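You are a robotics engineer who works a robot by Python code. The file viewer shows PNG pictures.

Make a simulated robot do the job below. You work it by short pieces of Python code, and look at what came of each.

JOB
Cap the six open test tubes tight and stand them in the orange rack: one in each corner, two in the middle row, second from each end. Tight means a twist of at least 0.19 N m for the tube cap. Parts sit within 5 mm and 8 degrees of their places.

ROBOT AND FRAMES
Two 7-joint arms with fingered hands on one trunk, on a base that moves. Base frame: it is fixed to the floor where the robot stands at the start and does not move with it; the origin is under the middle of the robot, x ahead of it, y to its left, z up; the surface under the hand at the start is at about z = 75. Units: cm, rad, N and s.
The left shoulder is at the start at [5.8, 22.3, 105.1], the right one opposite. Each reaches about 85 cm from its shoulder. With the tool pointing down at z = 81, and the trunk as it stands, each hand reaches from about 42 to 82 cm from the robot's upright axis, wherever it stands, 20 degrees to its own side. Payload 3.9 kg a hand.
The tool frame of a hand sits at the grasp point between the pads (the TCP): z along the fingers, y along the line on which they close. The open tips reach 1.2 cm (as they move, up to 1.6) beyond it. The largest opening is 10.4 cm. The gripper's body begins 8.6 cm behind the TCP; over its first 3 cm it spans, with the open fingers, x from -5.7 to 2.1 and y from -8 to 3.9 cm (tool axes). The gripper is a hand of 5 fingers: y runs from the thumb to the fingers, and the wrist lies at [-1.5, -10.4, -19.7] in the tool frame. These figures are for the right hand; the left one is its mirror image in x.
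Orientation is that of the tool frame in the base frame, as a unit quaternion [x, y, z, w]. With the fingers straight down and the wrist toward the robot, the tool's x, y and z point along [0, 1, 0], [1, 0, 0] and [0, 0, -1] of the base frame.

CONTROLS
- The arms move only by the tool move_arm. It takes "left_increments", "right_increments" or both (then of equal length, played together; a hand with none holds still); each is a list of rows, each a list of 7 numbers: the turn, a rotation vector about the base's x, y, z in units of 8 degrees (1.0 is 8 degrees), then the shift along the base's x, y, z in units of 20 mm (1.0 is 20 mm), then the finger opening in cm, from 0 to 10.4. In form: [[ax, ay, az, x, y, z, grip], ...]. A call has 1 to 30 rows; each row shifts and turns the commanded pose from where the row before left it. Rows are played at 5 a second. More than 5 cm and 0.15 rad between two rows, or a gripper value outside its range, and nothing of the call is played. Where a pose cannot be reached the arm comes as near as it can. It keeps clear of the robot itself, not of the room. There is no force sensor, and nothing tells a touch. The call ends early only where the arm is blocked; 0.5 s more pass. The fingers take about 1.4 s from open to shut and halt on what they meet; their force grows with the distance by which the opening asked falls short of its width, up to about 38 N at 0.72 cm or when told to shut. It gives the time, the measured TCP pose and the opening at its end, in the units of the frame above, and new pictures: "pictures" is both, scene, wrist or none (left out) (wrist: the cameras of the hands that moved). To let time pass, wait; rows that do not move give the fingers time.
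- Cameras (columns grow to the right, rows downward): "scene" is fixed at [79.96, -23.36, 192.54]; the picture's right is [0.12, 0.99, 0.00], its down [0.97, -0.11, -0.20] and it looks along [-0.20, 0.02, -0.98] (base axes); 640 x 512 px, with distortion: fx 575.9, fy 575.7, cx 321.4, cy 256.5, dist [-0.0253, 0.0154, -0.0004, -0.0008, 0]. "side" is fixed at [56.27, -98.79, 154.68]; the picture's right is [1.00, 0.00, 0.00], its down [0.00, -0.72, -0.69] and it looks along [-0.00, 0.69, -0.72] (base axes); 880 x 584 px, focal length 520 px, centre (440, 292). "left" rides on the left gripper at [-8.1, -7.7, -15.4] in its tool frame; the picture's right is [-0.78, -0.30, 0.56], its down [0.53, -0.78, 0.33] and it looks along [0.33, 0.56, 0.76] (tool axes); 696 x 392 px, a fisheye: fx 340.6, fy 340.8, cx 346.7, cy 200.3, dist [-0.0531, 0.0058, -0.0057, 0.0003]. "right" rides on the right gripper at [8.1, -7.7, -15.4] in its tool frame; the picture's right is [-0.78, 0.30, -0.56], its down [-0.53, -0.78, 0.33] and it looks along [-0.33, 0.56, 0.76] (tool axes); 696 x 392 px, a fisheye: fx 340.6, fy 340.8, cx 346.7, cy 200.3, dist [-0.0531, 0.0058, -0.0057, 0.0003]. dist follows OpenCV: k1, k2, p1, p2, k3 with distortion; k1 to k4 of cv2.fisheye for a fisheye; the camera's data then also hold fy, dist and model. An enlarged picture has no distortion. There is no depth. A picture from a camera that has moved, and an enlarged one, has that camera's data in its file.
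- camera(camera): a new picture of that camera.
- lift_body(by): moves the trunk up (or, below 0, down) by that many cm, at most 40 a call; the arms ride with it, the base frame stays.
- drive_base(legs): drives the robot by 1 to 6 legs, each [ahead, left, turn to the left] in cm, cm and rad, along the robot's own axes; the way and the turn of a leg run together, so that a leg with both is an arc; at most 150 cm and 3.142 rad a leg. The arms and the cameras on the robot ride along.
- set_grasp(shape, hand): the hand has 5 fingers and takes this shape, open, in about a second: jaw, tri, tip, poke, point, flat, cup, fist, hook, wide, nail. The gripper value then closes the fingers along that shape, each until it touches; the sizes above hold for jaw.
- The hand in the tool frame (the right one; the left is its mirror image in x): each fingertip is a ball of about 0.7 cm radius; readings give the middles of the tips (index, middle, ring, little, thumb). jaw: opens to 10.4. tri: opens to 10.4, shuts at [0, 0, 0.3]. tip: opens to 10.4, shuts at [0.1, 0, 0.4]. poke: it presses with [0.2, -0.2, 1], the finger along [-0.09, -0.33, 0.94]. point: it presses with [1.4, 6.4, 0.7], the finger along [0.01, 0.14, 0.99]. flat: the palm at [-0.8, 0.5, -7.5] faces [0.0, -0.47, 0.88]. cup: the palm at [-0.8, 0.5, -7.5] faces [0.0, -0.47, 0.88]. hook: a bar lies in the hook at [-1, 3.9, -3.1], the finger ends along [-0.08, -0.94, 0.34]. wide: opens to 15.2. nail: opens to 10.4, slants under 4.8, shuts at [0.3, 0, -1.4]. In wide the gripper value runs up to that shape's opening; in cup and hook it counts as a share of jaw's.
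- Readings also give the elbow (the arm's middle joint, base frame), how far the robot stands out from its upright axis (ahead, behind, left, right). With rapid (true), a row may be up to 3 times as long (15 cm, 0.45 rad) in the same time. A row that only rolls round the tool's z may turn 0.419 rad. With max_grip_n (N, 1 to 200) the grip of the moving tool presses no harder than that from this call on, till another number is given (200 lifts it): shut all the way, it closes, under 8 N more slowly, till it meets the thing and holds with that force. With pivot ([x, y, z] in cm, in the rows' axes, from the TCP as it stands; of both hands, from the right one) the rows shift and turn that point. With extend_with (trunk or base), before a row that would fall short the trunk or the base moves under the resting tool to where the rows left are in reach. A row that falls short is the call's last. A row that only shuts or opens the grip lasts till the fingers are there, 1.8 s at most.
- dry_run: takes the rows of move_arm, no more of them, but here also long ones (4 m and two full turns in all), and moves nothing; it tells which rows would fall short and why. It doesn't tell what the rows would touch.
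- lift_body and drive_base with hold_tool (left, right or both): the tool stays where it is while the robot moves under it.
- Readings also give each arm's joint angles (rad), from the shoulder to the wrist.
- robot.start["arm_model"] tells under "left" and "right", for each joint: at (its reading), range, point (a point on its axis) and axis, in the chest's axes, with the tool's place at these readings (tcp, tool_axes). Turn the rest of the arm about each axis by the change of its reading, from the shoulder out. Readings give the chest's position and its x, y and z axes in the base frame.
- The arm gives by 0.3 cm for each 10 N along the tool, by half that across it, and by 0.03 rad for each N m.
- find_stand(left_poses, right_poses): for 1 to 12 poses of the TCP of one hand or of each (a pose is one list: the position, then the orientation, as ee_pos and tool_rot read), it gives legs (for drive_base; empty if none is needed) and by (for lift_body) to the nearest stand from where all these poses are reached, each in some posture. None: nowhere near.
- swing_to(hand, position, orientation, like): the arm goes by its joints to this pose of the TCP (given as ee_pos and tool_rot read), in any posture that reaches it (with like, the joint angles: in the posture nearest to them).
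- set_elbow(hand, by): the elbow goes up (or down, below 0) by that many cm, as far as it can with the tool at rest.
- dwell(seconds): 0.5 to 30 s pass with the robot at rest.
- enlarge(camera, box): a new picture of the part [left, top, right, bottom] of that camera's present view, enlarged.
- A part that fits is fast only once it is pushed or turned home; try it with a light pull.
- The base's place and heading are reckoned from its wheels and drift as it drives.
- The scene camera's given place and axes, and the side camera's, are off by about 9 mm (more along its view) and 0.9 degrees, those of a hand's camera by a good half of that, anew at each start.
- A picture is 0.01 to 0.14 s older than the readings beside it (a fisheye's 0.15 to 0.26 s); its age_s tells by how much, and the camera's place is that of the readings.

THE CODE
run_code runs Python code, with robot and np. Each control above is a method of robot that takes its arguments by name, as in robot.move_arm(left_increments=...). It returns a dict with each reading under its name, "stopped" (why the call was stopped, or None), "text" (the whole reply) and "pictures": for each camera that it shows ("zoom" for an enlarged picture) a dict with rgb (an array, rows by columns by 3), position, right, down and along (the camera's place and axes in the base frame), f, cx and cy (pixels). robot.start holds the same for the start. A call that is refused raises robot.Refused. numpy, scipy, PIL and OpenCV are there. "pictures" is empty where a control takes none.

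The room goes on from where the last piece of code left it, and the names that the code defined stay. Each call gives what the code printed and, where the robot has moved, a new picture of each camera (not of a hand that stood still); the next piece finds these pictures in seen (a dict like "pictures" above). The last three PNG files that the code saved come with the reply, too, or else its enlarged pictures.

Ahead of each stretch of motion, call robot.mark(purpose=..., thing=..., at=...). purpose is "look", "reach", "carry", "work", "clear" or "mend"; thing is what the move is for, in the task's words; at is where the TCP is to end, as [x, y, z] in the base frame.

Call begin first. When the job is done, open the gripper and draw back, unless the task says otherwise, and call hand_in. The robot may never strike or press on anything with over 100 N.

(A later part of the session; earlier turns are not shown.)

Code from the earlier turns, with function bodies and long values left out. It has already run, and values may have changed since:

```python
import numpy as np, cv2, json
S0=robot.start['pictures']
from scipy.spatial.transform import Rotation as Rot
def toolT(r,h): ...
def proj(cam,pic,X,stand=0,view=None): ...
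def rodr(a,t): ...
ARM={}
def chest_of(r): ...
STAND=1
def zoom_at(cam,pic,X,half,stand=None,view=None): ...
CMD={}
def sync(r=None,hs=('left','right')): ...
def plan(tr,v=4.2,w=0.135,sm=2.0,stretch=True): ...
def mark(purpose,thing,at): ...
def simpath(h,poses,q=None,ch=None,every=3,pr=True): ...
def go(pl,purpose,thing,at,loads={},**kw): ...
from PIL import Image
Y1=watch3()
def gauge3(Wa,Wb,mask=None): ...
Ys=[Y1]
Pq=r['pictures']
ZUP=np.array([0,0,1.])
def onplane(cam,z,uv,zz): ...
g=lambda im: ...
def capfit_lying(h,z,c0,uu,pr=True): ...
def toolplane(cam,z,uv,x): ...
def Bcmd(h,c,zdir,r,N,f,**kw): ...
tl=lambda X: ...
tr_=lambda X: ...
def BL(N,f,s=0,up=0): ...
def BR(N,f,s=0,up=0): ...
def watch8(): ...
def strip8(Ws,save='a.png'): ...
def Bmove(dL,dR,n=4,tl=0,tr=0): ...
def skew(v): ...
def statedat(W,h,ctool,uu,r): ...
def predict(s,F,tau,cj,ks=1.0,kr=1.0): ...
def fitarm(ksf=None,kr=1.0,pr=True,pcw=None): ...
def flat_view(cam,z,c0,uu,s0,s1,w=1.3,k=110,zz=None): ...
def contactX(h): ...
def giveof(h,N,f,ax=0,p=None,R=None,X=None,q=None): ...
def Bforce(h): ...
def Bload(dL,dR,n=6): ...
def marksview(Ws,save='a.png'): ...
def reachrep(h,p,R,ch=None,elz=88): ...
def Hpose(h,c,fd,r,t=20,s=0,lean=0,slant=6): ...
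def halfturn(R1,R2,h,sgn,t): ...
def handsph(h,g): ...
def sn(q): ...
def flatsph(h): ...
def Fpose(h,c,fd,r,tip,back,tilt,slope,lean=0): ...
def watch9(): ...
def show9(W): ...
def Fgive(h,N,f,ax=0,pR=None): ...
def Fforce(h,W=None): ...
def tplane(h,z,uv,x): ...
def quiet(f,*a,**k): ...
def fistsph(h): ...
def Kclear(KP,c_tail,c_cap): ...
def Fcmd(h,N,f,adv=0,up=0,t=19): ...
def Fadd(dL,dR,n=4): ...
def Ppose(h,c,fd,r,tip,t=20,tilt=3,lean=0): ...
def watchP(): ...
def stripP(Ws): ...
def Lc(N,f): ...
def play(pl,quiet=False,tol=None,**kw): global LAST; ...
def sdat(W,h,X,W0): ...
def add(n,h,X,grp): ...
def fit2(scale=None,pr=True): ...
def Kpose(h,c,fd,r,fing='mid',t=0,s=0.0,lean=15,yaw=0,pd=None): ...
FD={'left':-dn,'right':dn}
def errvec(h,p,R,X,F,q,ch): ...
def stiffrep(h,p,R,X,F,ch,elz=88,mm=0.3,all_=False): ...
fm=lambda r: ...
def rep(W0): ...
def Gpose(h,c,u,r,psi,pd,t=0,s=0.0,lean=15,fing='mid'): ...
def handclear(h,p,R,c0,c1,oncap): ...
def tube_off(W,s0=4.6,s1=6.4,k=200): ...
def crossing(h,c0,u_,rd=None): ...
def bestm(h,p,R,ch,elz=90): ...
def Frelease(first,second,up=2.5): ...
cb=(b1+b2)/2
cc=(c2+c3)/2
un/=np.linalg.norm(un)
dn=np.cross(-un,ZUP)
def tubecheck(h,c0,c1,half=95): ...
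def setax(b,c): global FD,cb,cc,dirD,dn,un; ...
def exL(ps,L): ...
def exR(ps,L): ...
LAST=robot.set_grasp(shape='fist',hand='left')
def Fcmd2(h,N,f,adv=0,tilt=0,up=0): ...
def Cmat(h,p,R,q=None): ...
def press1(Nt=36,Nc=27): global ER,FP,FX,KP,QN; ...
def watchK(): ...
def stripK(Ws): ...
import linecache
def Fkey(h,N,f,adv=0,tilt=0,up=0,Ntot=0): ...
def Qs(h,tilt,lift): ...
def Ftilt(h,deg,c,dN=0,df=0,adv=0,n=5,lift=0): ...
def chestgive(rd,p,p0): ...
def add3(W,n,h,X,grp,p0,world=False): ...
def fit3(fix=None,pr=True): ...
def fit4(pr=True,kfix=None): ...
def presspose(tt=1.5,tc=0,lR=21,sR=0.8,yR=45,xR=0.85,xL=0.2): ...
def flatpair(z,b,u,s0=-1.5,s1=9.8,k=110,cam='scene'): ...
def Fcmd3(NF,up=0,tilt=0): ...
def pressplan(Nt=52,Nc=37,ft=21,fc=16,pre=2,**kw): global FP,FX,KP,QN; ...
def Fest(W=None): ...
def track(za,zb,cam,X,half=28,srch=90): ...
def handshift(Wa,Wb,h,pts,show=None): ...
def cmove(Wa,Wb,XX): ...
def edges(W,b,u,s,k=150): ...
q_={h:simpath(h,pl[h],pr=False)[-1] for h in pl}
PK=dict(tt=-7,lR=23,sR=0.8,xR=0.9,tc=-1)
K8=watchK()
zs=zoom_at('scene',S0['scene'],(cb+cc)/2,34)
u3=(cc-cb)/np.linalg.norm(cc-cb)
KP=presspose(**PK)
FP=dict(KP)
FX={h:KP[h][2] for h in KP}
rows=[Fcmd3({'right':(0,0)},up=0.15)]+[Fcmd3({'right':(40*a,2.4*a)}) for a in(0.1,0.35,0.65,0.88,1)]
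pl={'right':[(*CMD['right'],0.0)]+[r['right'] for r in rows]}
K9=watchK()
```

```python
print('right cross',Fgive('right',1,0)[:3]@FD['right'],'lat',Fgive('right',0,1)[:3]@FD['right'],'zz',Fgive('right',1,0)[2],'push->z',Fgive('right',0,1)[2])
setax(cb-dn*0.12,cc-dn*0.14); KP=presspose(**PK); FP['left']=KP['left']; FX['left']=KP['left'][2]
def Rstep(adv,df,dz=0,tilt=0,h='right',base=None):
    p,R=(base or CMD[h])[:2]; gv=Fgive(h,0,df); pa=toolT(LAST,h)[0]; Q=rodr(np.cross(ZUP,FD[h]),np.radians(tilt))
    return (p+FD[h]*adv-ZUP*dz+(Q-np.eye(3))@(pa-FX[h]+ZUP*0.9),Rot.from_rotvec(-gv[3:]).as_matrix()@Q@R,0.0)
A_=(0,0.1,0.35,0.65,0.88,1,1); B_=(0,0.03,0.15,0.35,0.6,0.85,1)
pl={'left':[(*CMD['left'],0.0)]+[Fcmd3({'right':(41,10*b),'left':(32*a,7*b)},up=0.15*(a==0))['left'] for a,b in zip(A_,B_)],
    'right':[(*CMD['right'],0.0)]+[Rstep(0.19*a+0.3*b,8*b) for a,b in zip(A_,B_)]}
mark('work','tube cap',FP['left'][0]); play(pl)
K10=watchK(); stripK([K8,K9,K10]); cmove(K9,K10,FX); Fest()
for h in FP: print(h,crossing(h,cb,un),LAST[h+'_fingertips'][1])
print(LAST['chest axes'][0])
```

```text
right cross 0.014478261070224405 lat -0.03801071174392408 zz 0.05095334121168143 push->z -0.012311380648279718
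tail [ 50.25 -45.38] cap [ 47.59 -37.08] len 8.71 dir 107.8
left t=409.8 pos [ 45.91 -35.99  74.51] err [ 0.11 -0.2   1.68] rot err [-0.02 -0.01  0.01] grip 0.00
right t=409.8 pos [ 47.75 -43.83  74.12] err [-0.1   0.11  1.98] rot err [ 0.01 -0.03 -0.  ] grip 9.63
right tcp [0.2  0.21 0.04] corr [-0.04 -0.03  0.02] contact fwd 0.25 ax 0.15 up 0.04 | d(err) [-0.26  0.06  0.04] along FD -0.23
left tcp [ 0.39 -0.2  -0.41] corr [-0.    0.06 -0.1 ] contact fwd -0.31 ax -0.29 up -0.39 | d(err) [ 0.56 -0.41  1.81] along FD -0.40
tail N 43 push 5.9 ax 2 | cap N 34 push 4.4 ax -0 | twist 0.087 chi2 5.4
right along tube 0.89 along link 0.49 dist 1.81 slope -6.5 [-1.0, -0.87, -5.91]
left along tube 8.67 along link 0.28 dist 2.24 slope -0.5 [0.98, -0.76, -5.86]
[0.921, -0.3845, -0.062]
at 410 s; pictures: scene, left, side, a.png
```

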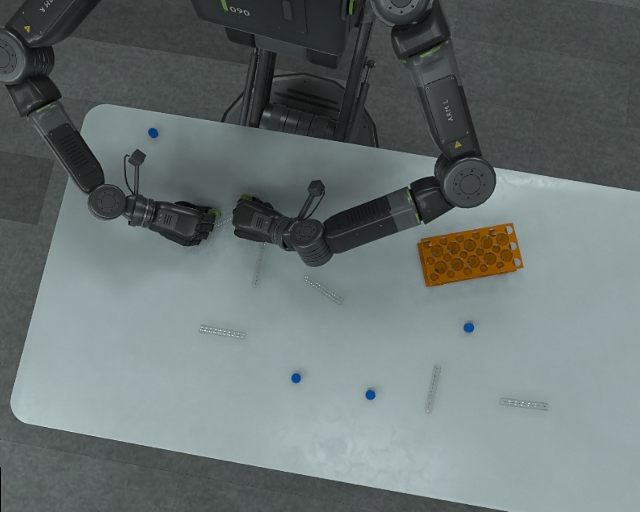

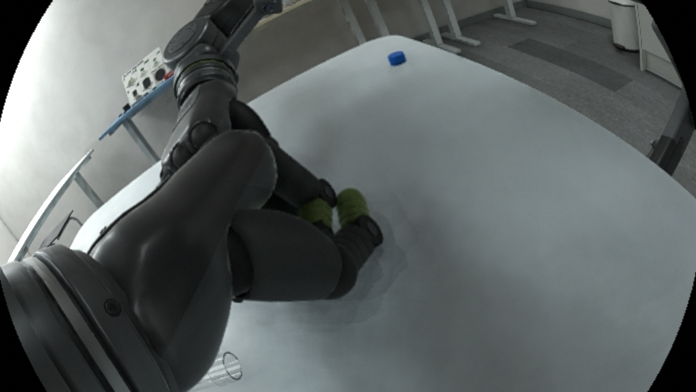

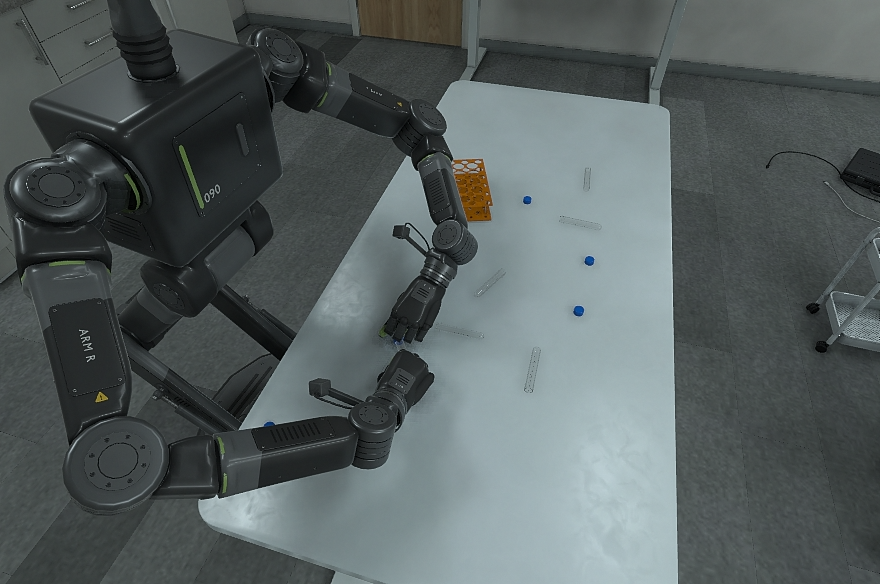

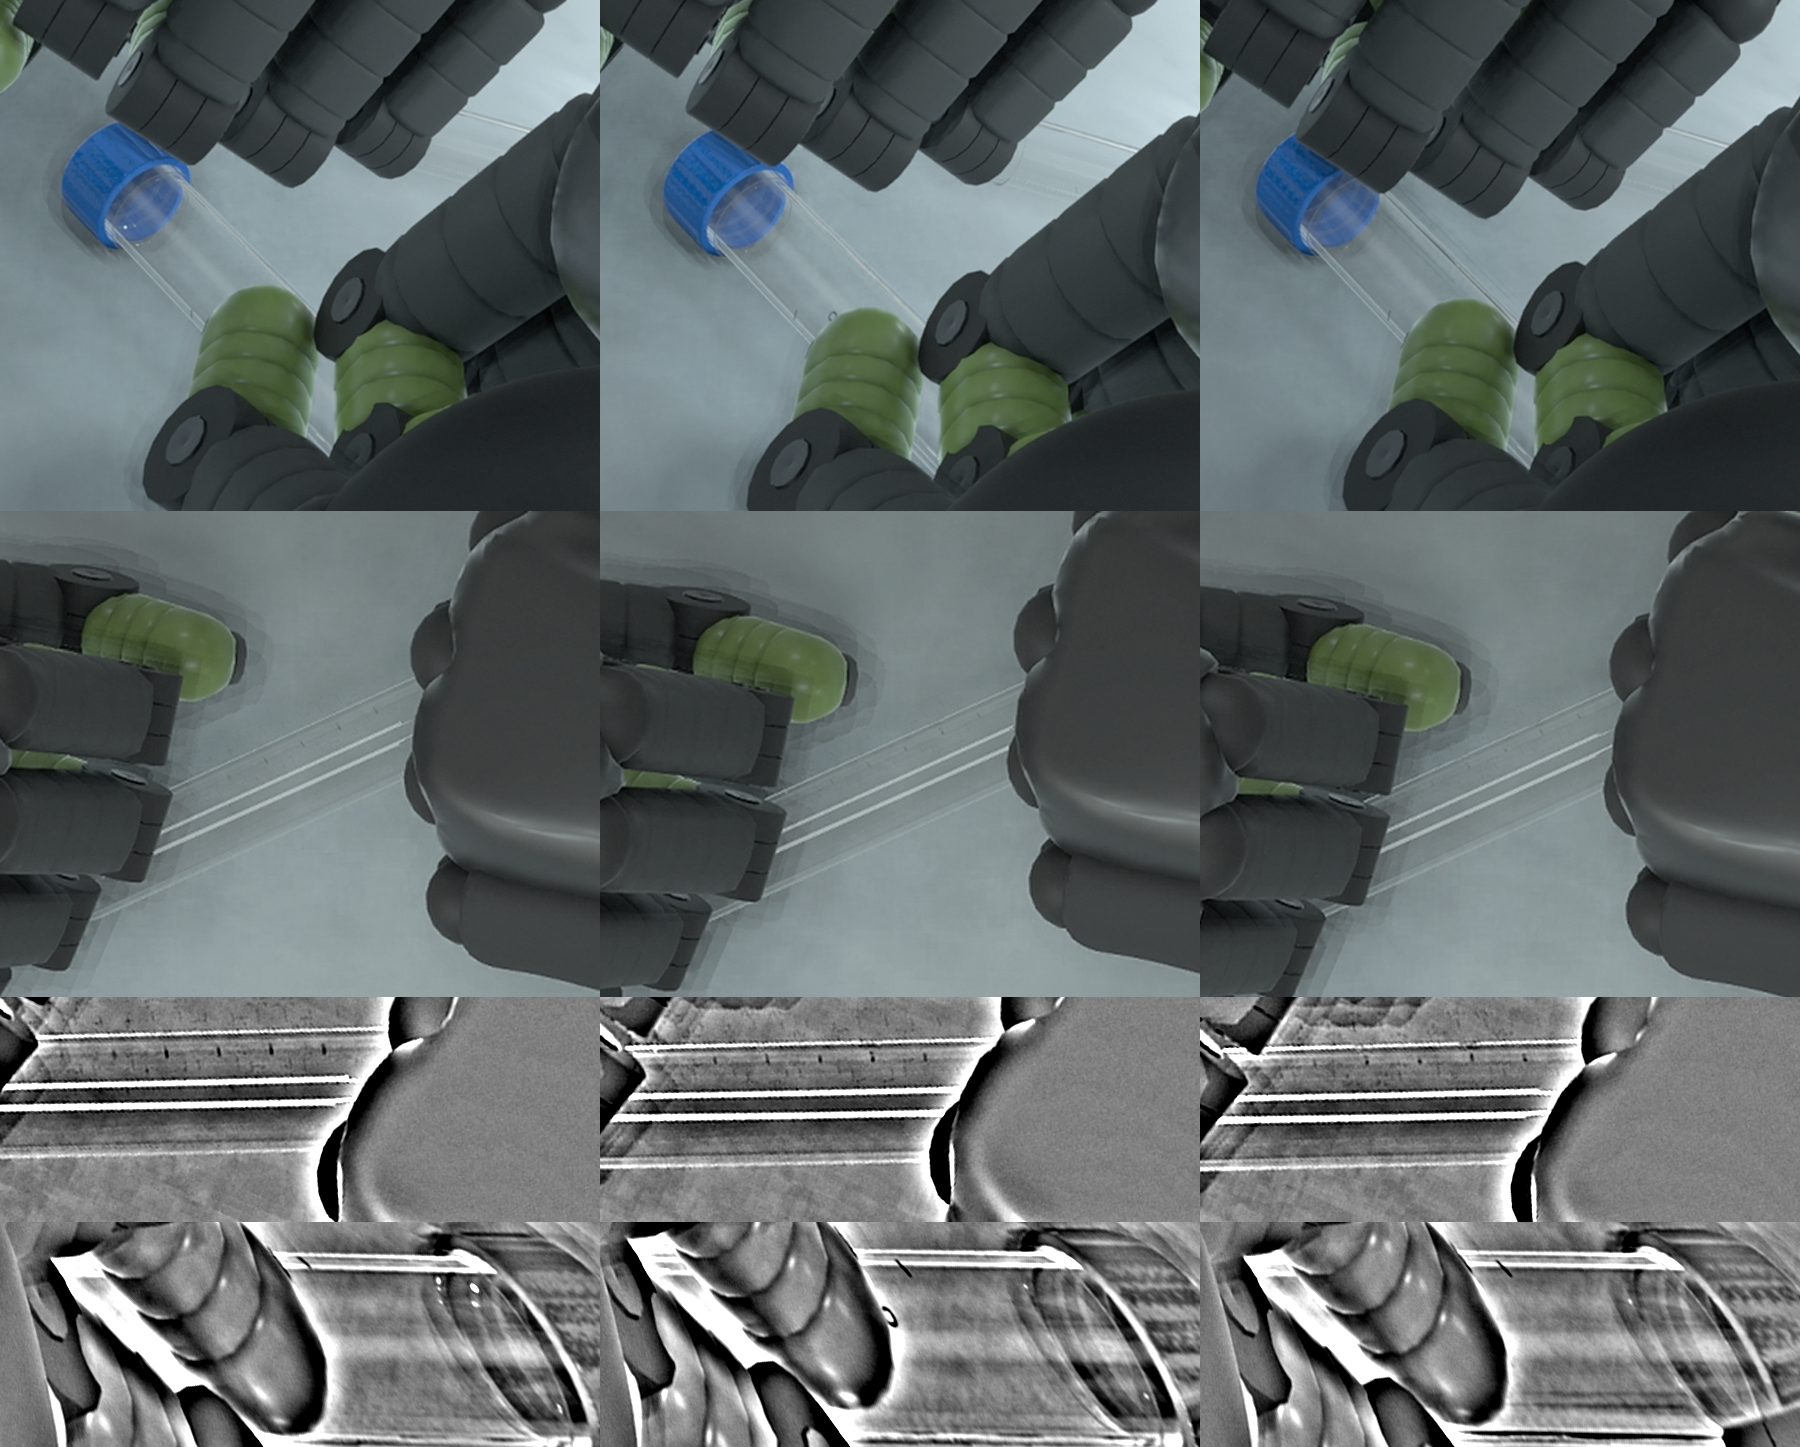

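```python
T_=np.linspace(0,1,5)
pl={'left':[Rstep(0.35*t,6*t,h='left',dz=0.0) for t in T_],'right':[Rstep(0.5*t,8*t) for t in T_]}
mark('work','tube cap',FP['left'][0]); play(pl)
K11=watchK(); stripK([K9,K10,K11]); cmove(K10,K11,FX); Fest()
for h in FP: print(h,crossing(h,cb,un),LAST[h+'_fingertips'][1])
print(LAST['chest axes'][0])
```

```text
left t=411.2 pos [ 45.96 -35.95  74.51] err [ 0.49 -0.05  1.68] rot err [-0.02 -0.01  0.01] grip 0.00
right t=411.2 pos [ 48.16 -43.71  74.12] err [-0.17  0.08  1.98] rot err [ 0.   -0.03 -0.  ] grip 9.63
right tcp [0.34 0.1  0.01] corr [-0.07 -0.02  0.01] contact fwd 0.36 ax -0.01 up 0.01 | d(err) [-0.14 -0.06  0.01] along FD -0.15
left tcp [0.07 0.04 0.01] corr [ 0.02 -0.    0.01] contact fwd -0.07 ax 0.01 up 0.00 | d(err) [0.4  0.15 0.01] along FD -0.42
tail N 44 push 11.8 ax 1 | cap N 34 push 9.5 ax 0 | twist 0.182 chi2 8.8
right along tube 0.47 along link -0.10 dist 1.76 slope -6.0 [-0.96, -0.67, -5.91]
left along tube 8.63 along link 0.36 dist 2.24 slope -0.6 [0.96, -0.74, -5.78]
[0.9211, -0.3844, -0.0621]
at 411 s; pictures: scene, right, side, a.png
```

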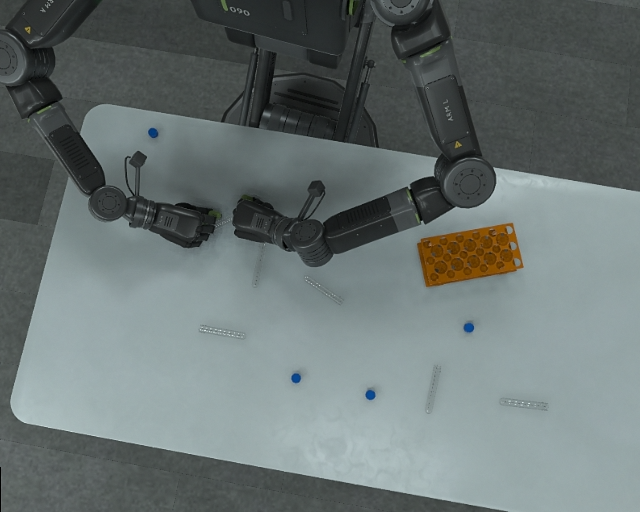

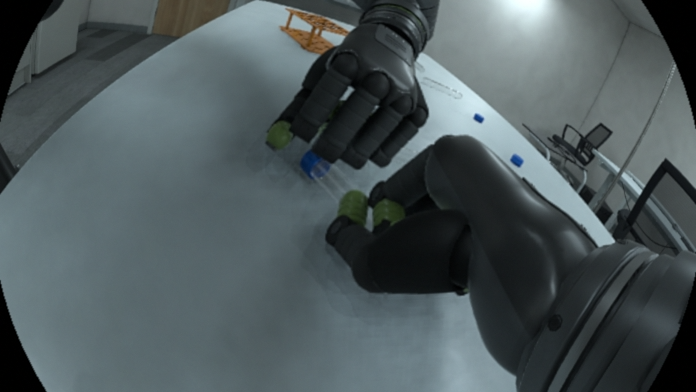

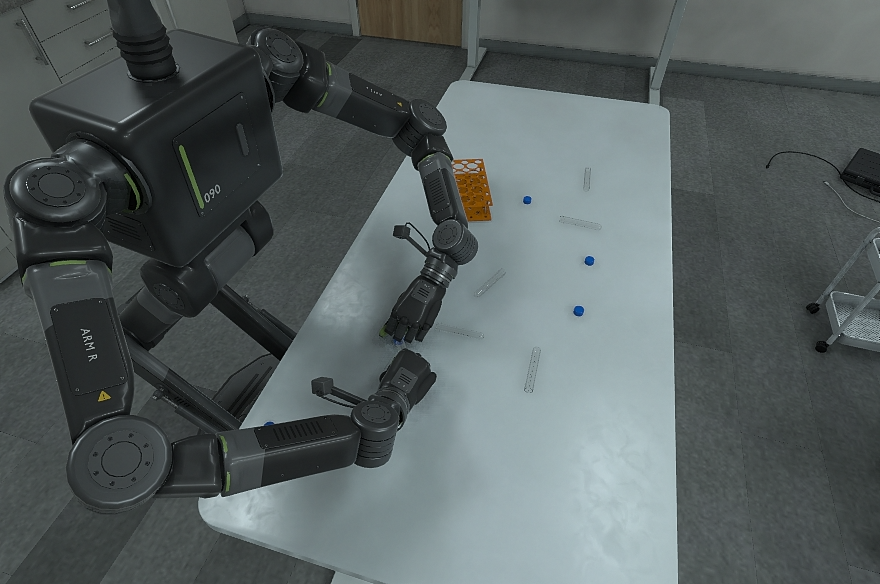

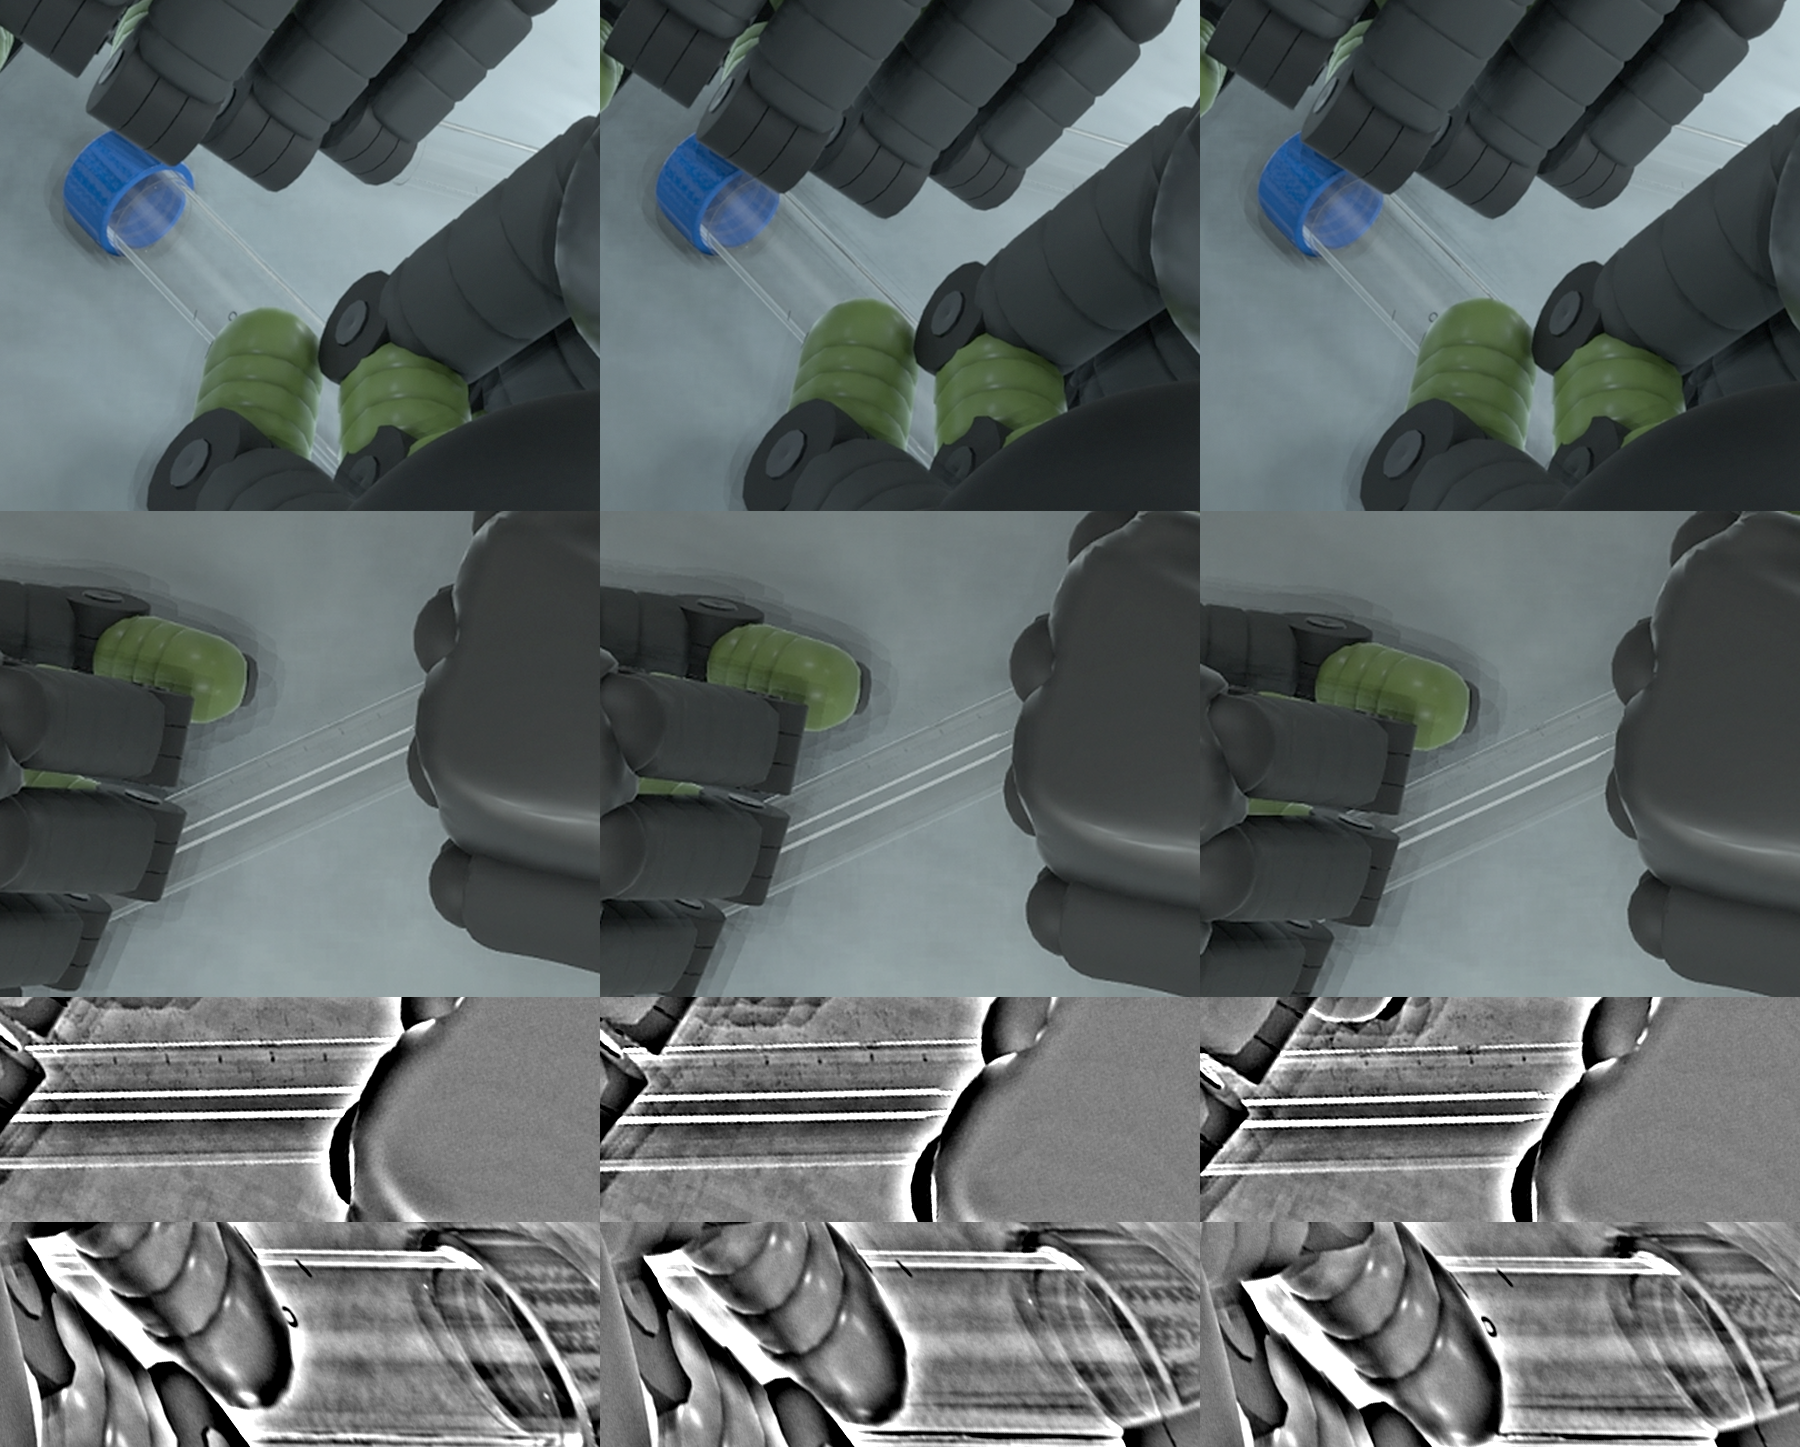

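```python
def patchmove(Wa,Wb,cam,uv,half=22,srch=40):
    A=cv2.cvtColor(Wa[cam]['rgb'],cv2.COLOR_RGB2GRAY).astype(np.float32); B=cv2.cvtColor(Wb[cam]['rgb'],cv2.COLOR_RGB2GRAY).astype(np.float32)
    t=cv2.getRectSubPix(A,(2*half+1,)*2,tuple(map(float,uv))); s=cv2.getRectSubPix(B,(2*half+1+2*srch,)*2,tuple(map(float,uv))); m=cv2.matchTemplate(s,t,cv2.TM_CCOEFF_NORMED); _,v,_,l=cv2.minMaxLoc(m); return np.array(l)-srch,round(v,2)
def seq(Ws,h,q,cam='scene'):
    for Wa,Wb in zip(Ws[:-1],Ws[1:]):
        pa,Ra=toolT(Wa['rd'],h); X=pa+Ra@np.array(q,float); ua=proj(cam,Wa[cam],X[None],STAND)[0]; d_,v=patchmove(Wa,Wb,cam,ua); X2=onplane(cam,Wb[cam],ua+d_,X[2])-X
        print('  fwd %.2f ax %.2f (%.2f)'%(X2@FD[h],X2@un,v),end='')
    print('  ',h,q)
Ws=[K8,K9,K10,K11]
for q in((0.78,3.0,-3.5),(-0.97,3.3,-3.2),(-2.72,2.9,-3.7)): seq(Ws,'right',q)
for q in((0.97,3.3,-3.2),(-0.78,3.0,-3.5),(2.72,2.9,-3.7)): seq(Ws,'left',q,'side')
u3=(cc-cb)/np.linalg.norm(cc-cb)
def ridge(W,s,k=200):
    f=flat_view('scene',W['scene'],cb,u3,s-0.4,s+0.4,w=1.5,k=k).astype(float).mean(1); y=1.5-np.arange(len(f))/k; m=(f>230)&(abs(y)<0.5); return round(y[m].mean(),3)
for W in Ws: print([ridge(W,s) for s in(2.6,4,5.2)])
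zz=[zoom_at('side',S0['side'],cb+un*3,24),zoom_at('side',S0['side'],cc,16)]
Image.fromarray(np.hstack([g(z['rgb']) for z in zz])).save('a.png')
Image.fromarray(np.hstack([cv2.resize(g(W['scene']['rgb'][150:420,100:400]),None,fx=1.55,fy=1.55,interpolation=cv2.INTER_CUBIC) for W in Ws])).save('b.png')
```

```text
fwd 0.43 ax 0.04 (0.99)  fwd 0.24 ax 0.17 (0.98)  fwd 0.39 ax 0.00 (0.97)   right (0.78, 3.0, -3.5)
  fwd 0.41 ax 0.12 (0.91)  fwd 0.03 ax 0.07 (0.99)  fwd 0.66 ax -0.19 (0.94)   right (-0.97, 3.3, -3.2)
  fwd 0.65 ax -0.21 (0.97)  fwd 0.35 ax 0.04 (0.96)  fwd 0.36 ax 0.01 (0.99)   right (-2.72, 2.9, -3.7)
  fwd -0.07 ax -0.18 (0.94)  fwd -0.27 ax -0.51 (0.92)  fwd -0.07 ax 0.00 (0.98)   left (0.97, 3.3, -3.2)
  fwd 0.20 ax 0.15 (0.99)  fwd -0.25 ax -0.63 (0.99)  fwd -0.07 ax 0.02 (0.98)   left (-0.78, 3.0, -3.5)
  fwd -0.16 ax -0.22 (0.88)  fwd -0.53 ax -0.81 (0.86)  fwd -0.05 ax -0.02 (0.97)   left (2.72, 2.9, -3.7)
[np.float64(0.156), np.float64(0.172), np.float64(0.192)]
[np.float64(0.018), np.float64(0.03), np.float64(0.052)]
[np.float64(-0.016), np.float64(-0.001), np.float64(0.032)]
[np.float64(-0.071), np.float64(-0.045), np.float64(-0.028)]
at 411 s; pictures: a.png, b.png
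```

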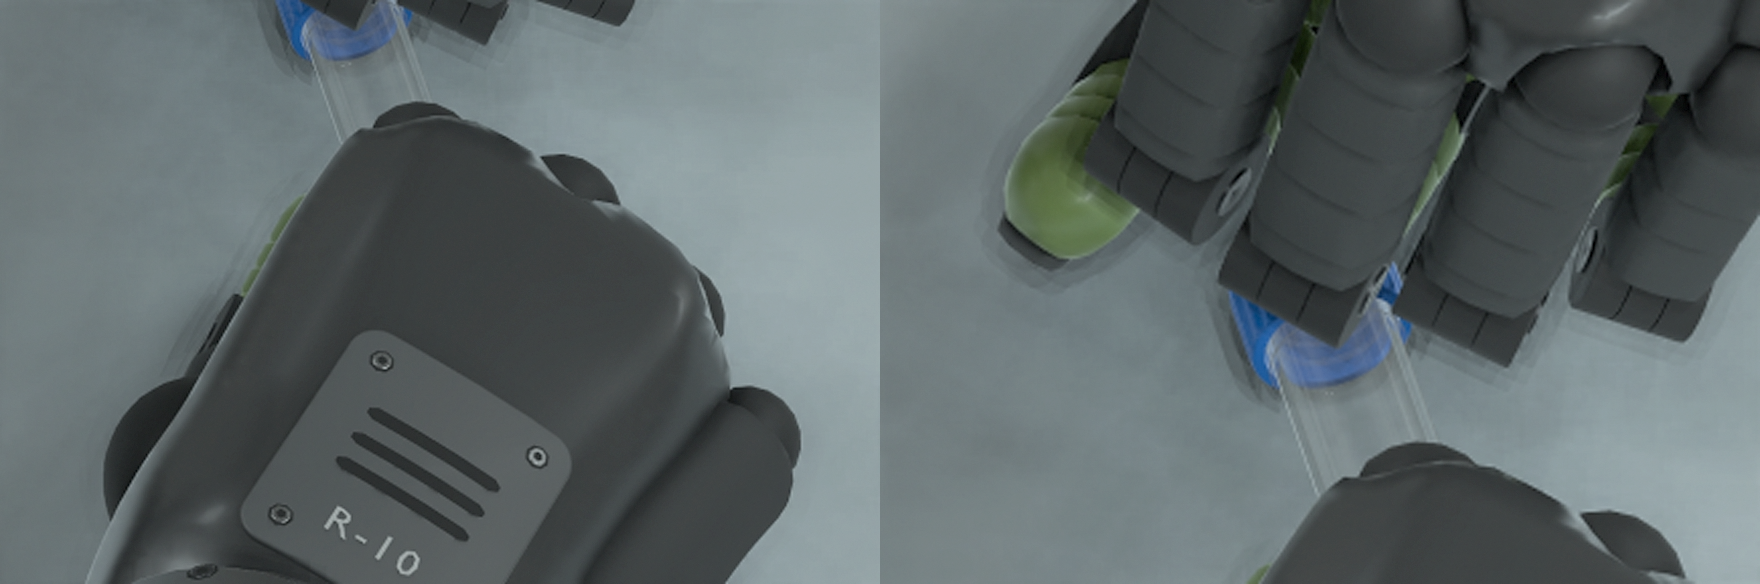

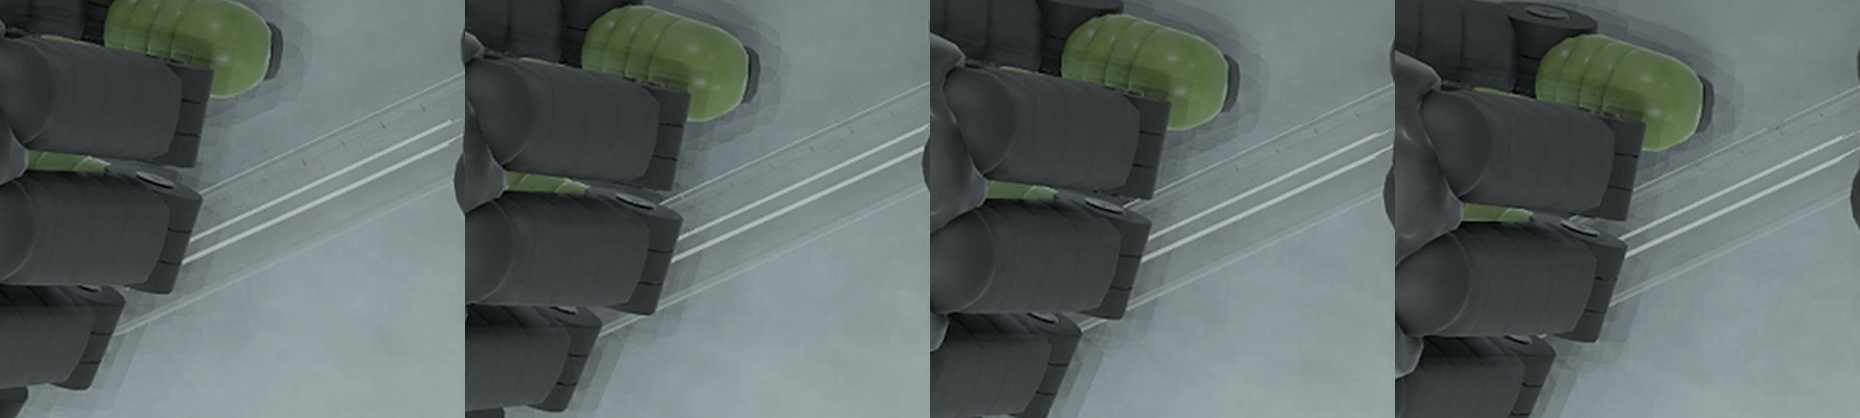

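```python
def Rstep(adv,df,dz=0,tilt=0,lift=0,h='right',base=None,c=None):
    p,R=(base or CMD[h])[:2]; gv=Fgive(h,0,df); pa=toolT(LAST,h)[0]; Q=Qs(h,tilt,lift); c=FX[h]-ZUP*0.9 if c is None else c
    return (p+FD[h]*adv-ZUP*dz+(Q-np.eye(3))@(pa-c),Rot.from_rotvec(-gv[3:]).as_matrix()@Q@R,0.0)
c_=cb-dn*0.08+un*0.6
p,R=toolT(LAST,'right'); Q=Qs('right',-4,4); cur={h:toolT(LAST,h)+(FX[h],) for h in FP}; print(Kclear(cur,cb-dn*0.08,cc)); cur['right']=(c_+Q@(p-c_),Q@R,FX['right']); print(Kclear(cur,cb-dn*0.08,cc))
fake=dict(LAST); fake['right_ee_pos']=cur['right'][0]; fake['right_tool_rot']=Rot.from_matrix(cur['right'][1]).as_quat(); print(crossing('right',cb-dn*0.08,un,rd=fake))
T_=np.linspace(0,1,6)
pl={'left':[Rstep(0.15*t,3*t,h='left') for t in T_],'right':[Rstep(0.5*t,6*t,tilt=-4*min(1,1.3*t),lift=4*min(1,1.3*t),c=c_) for t in T_]}
print(simpath('right',pl['right'],pr=False)[-1][0],ARM['right']['lo'],ARM['right']['hi'])
```

```text
right table 0.79(43) i 1.06/5.13 m 0.23/5.82 r 0.50/7.53 l 1.70/9.00 th 0.64/3.89
  left table 1.21(43) i 1.57/1.22 m 0.50/0.29 r 0.65/0.80 l 1.90/2.12 th 1.90/1.60
  gap 2.81 (23,40)

  right table 0.68(43) i 1.18/5.34 m 0.22/5.96 r 0.47/7.64 l 1.68/9.00 th 0.77/4.02
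  left table 1.21(43) i 1.57/1.22 m 0.50/0.29 r 0.65/0.80 l 1.90/2.12 th 1.90/1.60
  gap 2.94 (23,40)
along tube 0.31 along link -0.16 dist 1.76 slope -13.9
[ 0.94  0.64 -1.48  1.32  2.52 -0.86 -1.45] [-1.15 -0.4  -2.57  0.03 -2.86 -2.01 -3.  ] [2.97 2.57 2.57 2.51 2.86 2.01 3.  ]
at 411 s; pictures: none, as the robot has not moved
```

```python
pl={'left':[Rstep(0.15*t,3*t,h='left') for t in T_],'right':[Rstep(0.42*t,6*t,tilt=-4*min(1,1.3*t),lift=4*min(1,1.3*t),c=c_) for t in T_]}
mark('work','tube cap',FP['left'][0]); play(pl)
K12=watchK(); stripK([K10,K11,K12]); cmove(K11,K12,{'right':c_,'left':FX['left']}); Fest()
for h in FP: print(h,crossing(h,cb,un),LAST[h+'_fingertips'][1])
print(LAST['chest axes'][0]); print([ridge(K12,s) for s in(2.6,4,5.2)])
```

```text
left t=412.4 pos [ 46.36 -36.17  74.51] err [ 1.04 -0.23  1.68] rot err [-0.03 -0.01  0.02] grip 0.00
right t=412.4 pos [ 48.79 -43.88  74.22] err [-0.01 -0.36  2.06] rot err [-0.02 -0.04 -0.  ] grip 9.63
time: 412.4
left_ee_pos: [46.36, -36.17, 74.51]
left_tool_rot: [0.956, -0.19, -0.169, 0.145]
left_grip_width: 0.0
left_shape: fist
left_fingertips: [[-0.65, -0.5, -5.84], [0.93, -0.59, -5.42], [2.52, -1.01, -6.39], [3.68, -0.97, -6.67], [-1.91, 1.79, -2.03]]
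left_joint angles: [0.876, 0.686, -1.34, 1.667, 1.988, -0.813, -1.021]
left_elbow: [50.98, 5.35, 96.05]
right_ee_pos: [48.79, -43.88, 74.22]
right_tool_rot: [0.237, 0.929, 0.272, -0.089]
right_grip_width: 9.63
right_shape: fist
right_fingertips: [[0.62, -0.46, -5.71], [-0.88, -0.7, -5.27], [-2.54, -0.9, -6.35], [-3.66, -0.96, -6.59], [1.94, 1.85, -1.91]]
right_joint angles: [0.97, 0.717, -1.47, 1.464, 2.464, -0.787, -1.4]
right_elbow: [19.37, -72.53, 97.35]
left joints allow a turn about the tool's z of: [2.443, -0.349]
right joints allow a turn about the tool's z of: [1.222, -2.094]
trunk travel left (down, up): [-25.6, 13.5]
robot x, y, heading: [14.03, -24.15, -0.389]
stands out: [48.7, 39.1, 48.8, 49.4]
chest position: [13.36, -24.12, 113.97]
chest axes: [[0.9208, -0.3838, -0.0698], [0.3848, 0.923, 0.0003], [0.0643, -0.0271, 0.9976]]
stopped in row 4 (right hand): the arm was blocked; the commanded pose is now the measured one
Traceback (most recent call last):
  File "code296", line 2, in <module>
    mark('work','tube cap',FP['left'][0]); play(pl)
                                           ~~~~^^^^
  File "code244", line 17, in play
    if bad: print(r['text']); raise RuntimeError('move fell short or stopped')
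                              ^^^^^^^^^^^^^^^^^^^^^^^^^^^^^^^^^^^^^^^^^^^^^^^^
RuntimeError: move fell short or stopped
at 413 s; pictures: scene, right, left, side
```

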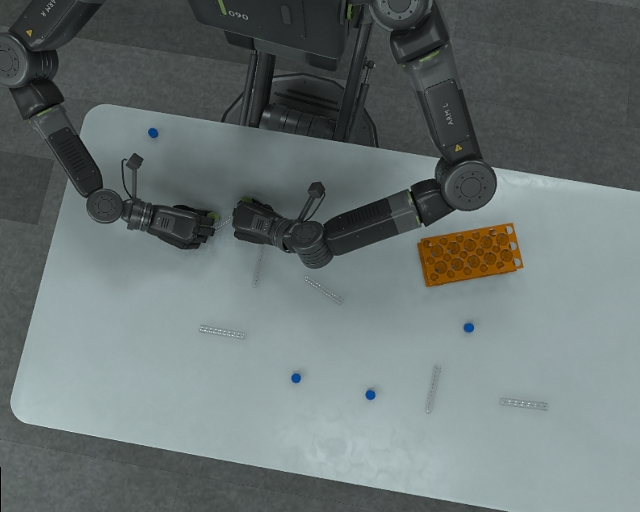

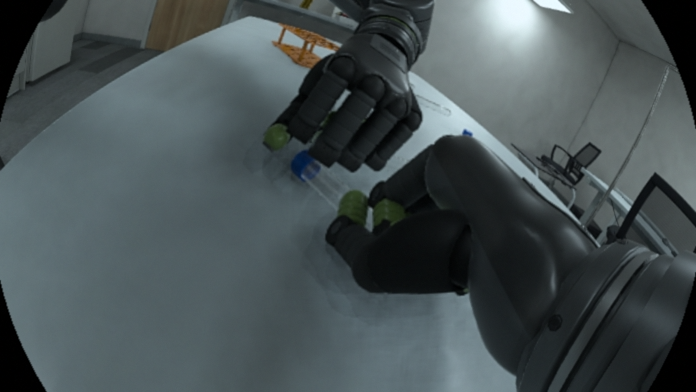

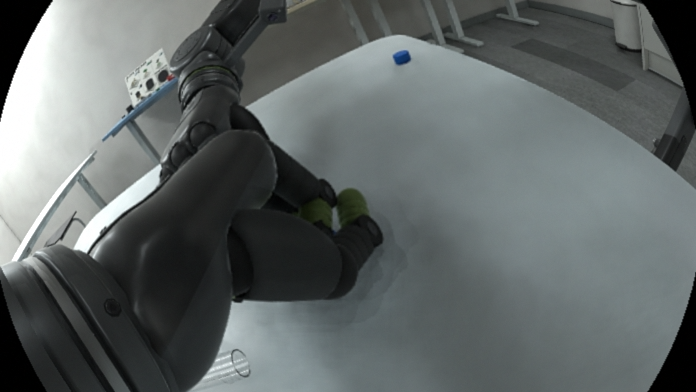

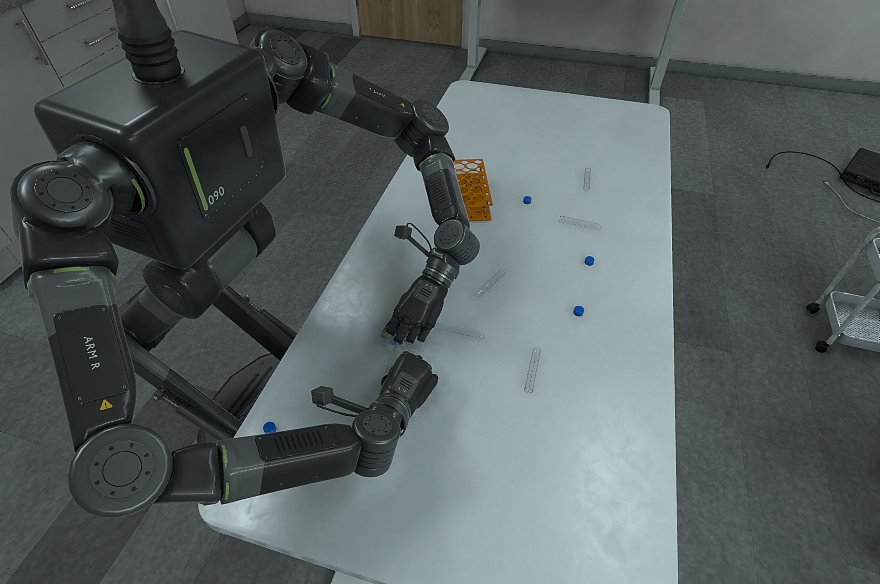

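```python
sync(); K12=watchK(); stripK([K10,K11,K12]); cmove(K11,K12,{'right':c_,'left':FX['left']}); print([ridge(K12,s) for s in(2.6,4,5.2)])
for W in Ys[1:]:
    try: gauge3(Y1,W)
    except Exception as e: print(e)
try: gauge3(Y1,{'R':Pq['right']})
except Exception as e: print(e)
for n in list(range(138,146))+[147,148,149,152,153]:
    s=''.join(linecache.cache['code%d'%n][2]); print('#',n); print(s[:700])
```

```text
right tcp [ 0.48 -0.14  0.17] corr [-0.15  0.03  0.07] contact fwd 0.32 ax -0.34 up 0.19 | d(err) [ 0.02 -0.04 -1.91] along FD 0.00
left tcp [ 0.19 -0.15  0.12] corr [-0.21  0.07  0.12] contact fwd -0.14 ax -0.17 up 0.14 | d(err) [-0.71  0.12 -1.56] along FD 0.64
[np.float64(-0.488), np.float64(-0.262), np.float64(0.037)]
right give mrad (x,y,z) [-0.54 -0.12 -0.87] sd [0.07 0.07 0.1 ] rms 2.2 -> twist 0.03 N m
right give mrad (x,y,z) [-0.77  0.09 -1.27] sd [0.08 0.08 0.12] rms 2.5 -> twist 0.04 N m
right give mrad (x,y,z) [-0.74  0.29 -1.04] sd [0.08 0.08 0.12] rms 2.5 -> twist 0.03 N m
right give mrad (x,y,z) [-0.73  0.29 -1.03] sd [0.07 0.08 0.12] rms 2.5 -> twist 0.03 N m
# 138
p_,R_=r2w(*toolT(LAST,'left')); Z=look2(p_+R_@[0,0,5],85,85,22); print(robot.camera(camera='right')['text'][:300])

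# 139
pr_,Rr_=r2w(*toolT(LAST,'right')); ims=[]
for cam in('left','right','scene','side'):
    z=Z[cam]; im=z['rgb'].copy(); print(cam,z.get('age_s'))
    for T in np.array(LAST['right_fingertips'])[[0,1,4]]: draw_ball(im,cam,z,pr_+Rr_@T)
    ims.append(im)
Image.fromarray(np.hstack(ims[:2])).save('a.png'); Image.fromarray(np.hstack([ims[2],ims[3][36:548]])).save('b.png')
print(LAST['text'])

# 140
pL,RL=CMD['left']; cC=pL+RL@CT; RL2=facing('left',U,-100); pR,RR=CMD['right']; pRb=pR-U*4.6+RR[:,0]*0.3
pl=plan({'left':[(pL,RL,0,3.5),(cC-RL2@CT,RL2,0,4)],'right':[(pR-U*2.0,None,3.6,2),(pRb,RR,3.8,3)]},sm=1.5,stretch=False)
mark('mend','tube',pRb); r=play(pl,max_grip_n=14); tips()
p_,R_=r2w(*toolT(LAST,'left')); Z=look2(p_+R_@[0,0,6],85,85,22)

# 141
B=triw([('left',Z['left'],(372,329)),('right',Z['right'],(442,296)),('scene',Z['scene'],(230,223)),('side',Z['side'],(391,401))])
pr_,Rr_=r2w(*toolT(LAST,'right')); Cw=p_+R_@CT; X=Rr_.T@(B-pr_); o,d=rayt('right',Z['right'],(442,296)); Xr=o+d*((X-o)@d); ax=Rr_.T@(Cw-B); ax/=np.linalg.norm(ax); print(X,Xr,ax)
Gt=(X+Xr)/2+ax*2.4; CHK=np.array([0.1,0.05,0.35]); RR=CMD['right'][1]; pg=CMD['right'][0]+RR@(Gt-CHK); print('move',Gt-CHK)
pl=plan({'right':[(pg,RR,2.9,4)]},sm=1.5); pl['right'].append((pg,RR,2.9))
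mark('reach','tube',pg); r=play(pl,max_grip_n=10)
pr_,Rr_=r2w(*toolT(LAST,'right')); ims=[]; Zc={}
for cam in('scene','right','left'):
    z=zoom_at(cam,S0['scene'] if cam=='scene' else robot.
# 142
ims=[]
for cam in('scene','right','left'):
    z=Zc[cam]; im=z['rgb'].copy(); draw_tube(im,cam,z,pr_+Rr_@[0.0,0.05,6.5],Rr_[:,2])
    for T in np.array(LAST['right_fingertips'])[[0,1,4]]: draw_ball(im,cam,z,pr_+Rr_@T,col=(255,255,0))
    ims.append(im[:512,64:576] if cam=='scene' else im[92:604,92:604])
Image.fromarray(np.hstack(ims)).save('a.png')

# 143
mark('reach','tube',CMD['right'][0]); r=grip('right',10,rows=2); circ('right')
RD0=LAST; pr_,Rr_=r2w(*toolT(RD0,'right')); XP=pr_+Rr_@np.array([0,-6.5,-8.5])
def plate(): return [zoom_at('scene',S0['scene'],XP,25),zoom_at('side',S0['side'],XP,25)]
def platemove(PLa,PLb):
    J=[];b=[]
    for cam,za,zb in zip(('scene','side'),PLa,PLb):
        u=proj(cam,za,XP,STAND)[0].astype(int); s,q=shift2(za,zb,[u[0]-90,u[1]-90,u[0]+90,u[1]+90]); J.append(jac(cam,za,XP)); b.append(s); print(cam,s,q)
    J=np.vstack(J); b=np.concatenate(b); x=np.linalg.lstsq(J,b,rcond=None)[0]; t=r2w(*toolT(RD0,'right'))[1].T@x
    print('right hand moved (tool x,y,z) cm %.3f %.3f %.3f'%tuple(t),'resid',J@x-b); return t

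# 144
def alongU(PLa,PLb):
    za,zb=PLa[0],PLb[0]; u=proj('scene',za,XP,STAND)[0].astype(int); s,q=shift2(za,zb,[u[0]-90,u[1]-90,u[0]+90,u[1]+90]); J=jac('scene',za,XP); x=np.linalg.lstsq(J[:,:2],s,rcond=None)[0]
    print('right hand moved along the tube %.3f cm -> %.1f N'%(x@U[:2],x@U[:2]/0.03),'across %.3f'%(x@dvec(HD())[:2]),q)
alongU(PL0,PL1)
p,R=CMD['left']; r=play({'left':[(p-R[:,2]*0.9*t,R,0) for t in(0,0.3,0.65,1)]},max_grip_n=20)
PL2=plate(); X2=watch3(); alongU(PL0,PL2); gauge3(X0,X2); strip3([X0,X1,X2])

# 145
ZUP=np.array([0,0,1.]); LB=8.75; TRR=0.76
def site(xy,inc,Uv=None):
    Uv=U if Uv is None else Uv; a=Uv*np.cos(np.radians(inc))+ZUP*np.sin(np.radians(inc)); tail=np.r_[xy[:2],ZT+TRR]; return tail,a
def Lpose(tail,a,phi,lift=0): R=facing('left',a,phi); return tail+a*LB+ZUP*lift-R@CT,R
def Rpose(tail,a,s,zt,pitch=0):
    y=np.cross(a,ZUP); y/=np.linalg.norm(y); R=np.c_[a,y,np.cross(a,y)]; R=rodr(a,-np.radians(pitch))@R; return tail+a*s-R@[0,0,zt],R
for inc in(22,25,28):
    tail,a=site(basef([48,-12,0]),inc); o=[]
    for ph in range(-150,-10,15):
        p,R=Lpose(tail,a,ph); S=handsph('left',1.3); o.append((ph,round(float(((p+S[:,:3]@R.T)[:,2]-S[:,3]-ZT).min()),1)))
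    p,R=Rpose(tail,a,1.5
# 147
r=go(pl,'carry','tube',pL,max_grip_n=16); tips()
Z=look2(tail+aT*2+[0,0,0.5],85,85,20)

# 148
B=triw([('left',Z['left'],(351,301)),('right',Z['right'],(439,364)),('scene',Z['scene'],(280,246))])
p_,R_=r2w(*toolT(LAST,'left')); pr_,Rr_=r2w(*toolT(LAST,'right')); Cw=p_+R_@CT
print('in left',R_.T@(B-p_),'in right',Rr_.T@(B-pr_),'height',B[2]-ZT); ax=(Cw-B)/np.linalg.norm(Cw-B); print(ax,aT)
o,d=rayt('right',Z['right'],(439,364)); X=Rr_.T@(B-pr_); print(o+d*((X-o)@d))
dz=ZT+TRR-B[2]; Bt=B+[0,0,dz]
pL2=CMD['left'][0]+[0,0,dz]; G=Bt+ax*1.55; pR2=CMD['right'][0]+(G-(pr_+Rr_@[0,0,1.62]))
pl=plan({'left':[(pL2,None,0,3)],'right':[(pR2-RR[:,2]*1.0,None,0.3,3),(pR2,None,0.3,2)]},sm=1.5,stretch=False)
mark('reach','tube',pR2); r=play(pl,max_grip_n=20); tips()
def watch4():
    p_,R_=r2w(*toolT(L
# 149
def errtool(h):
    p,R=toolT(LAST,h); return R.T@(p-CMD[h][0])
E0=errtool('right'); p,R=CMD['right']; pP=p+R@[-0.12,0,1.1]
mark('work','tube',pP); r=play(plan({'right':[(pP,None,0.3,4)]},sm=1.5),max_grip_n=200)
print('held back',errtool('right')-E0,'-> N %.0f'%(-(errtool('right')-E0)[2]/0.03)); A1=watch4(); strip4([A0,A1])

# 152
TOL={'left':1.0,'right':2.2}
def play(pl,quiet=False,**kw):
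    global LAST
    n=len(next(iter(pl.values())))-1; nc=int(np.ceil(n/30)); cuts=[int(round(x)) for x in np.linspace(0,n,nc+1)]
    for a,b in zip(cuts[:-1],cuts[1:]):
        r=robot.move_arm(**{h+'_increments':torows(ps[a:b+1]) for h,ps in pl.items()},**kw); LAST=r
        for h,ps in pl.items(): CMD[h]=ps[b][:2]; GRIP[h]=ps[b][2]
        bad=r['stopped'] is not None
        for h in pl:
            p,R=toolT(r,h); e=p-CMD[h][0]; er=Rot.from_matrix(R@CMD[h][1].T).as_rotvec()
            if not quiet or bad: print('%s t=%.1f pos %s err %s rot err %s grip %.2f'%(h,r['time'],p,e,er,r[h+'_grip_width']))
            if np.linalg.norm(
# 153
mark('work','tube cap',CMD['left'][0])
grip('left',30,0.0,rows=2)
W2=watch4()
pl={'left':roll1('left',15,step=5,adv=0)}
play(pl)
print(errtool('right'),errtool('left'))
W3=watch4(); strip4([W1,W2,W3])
at 413 s; pictures: a.png
```

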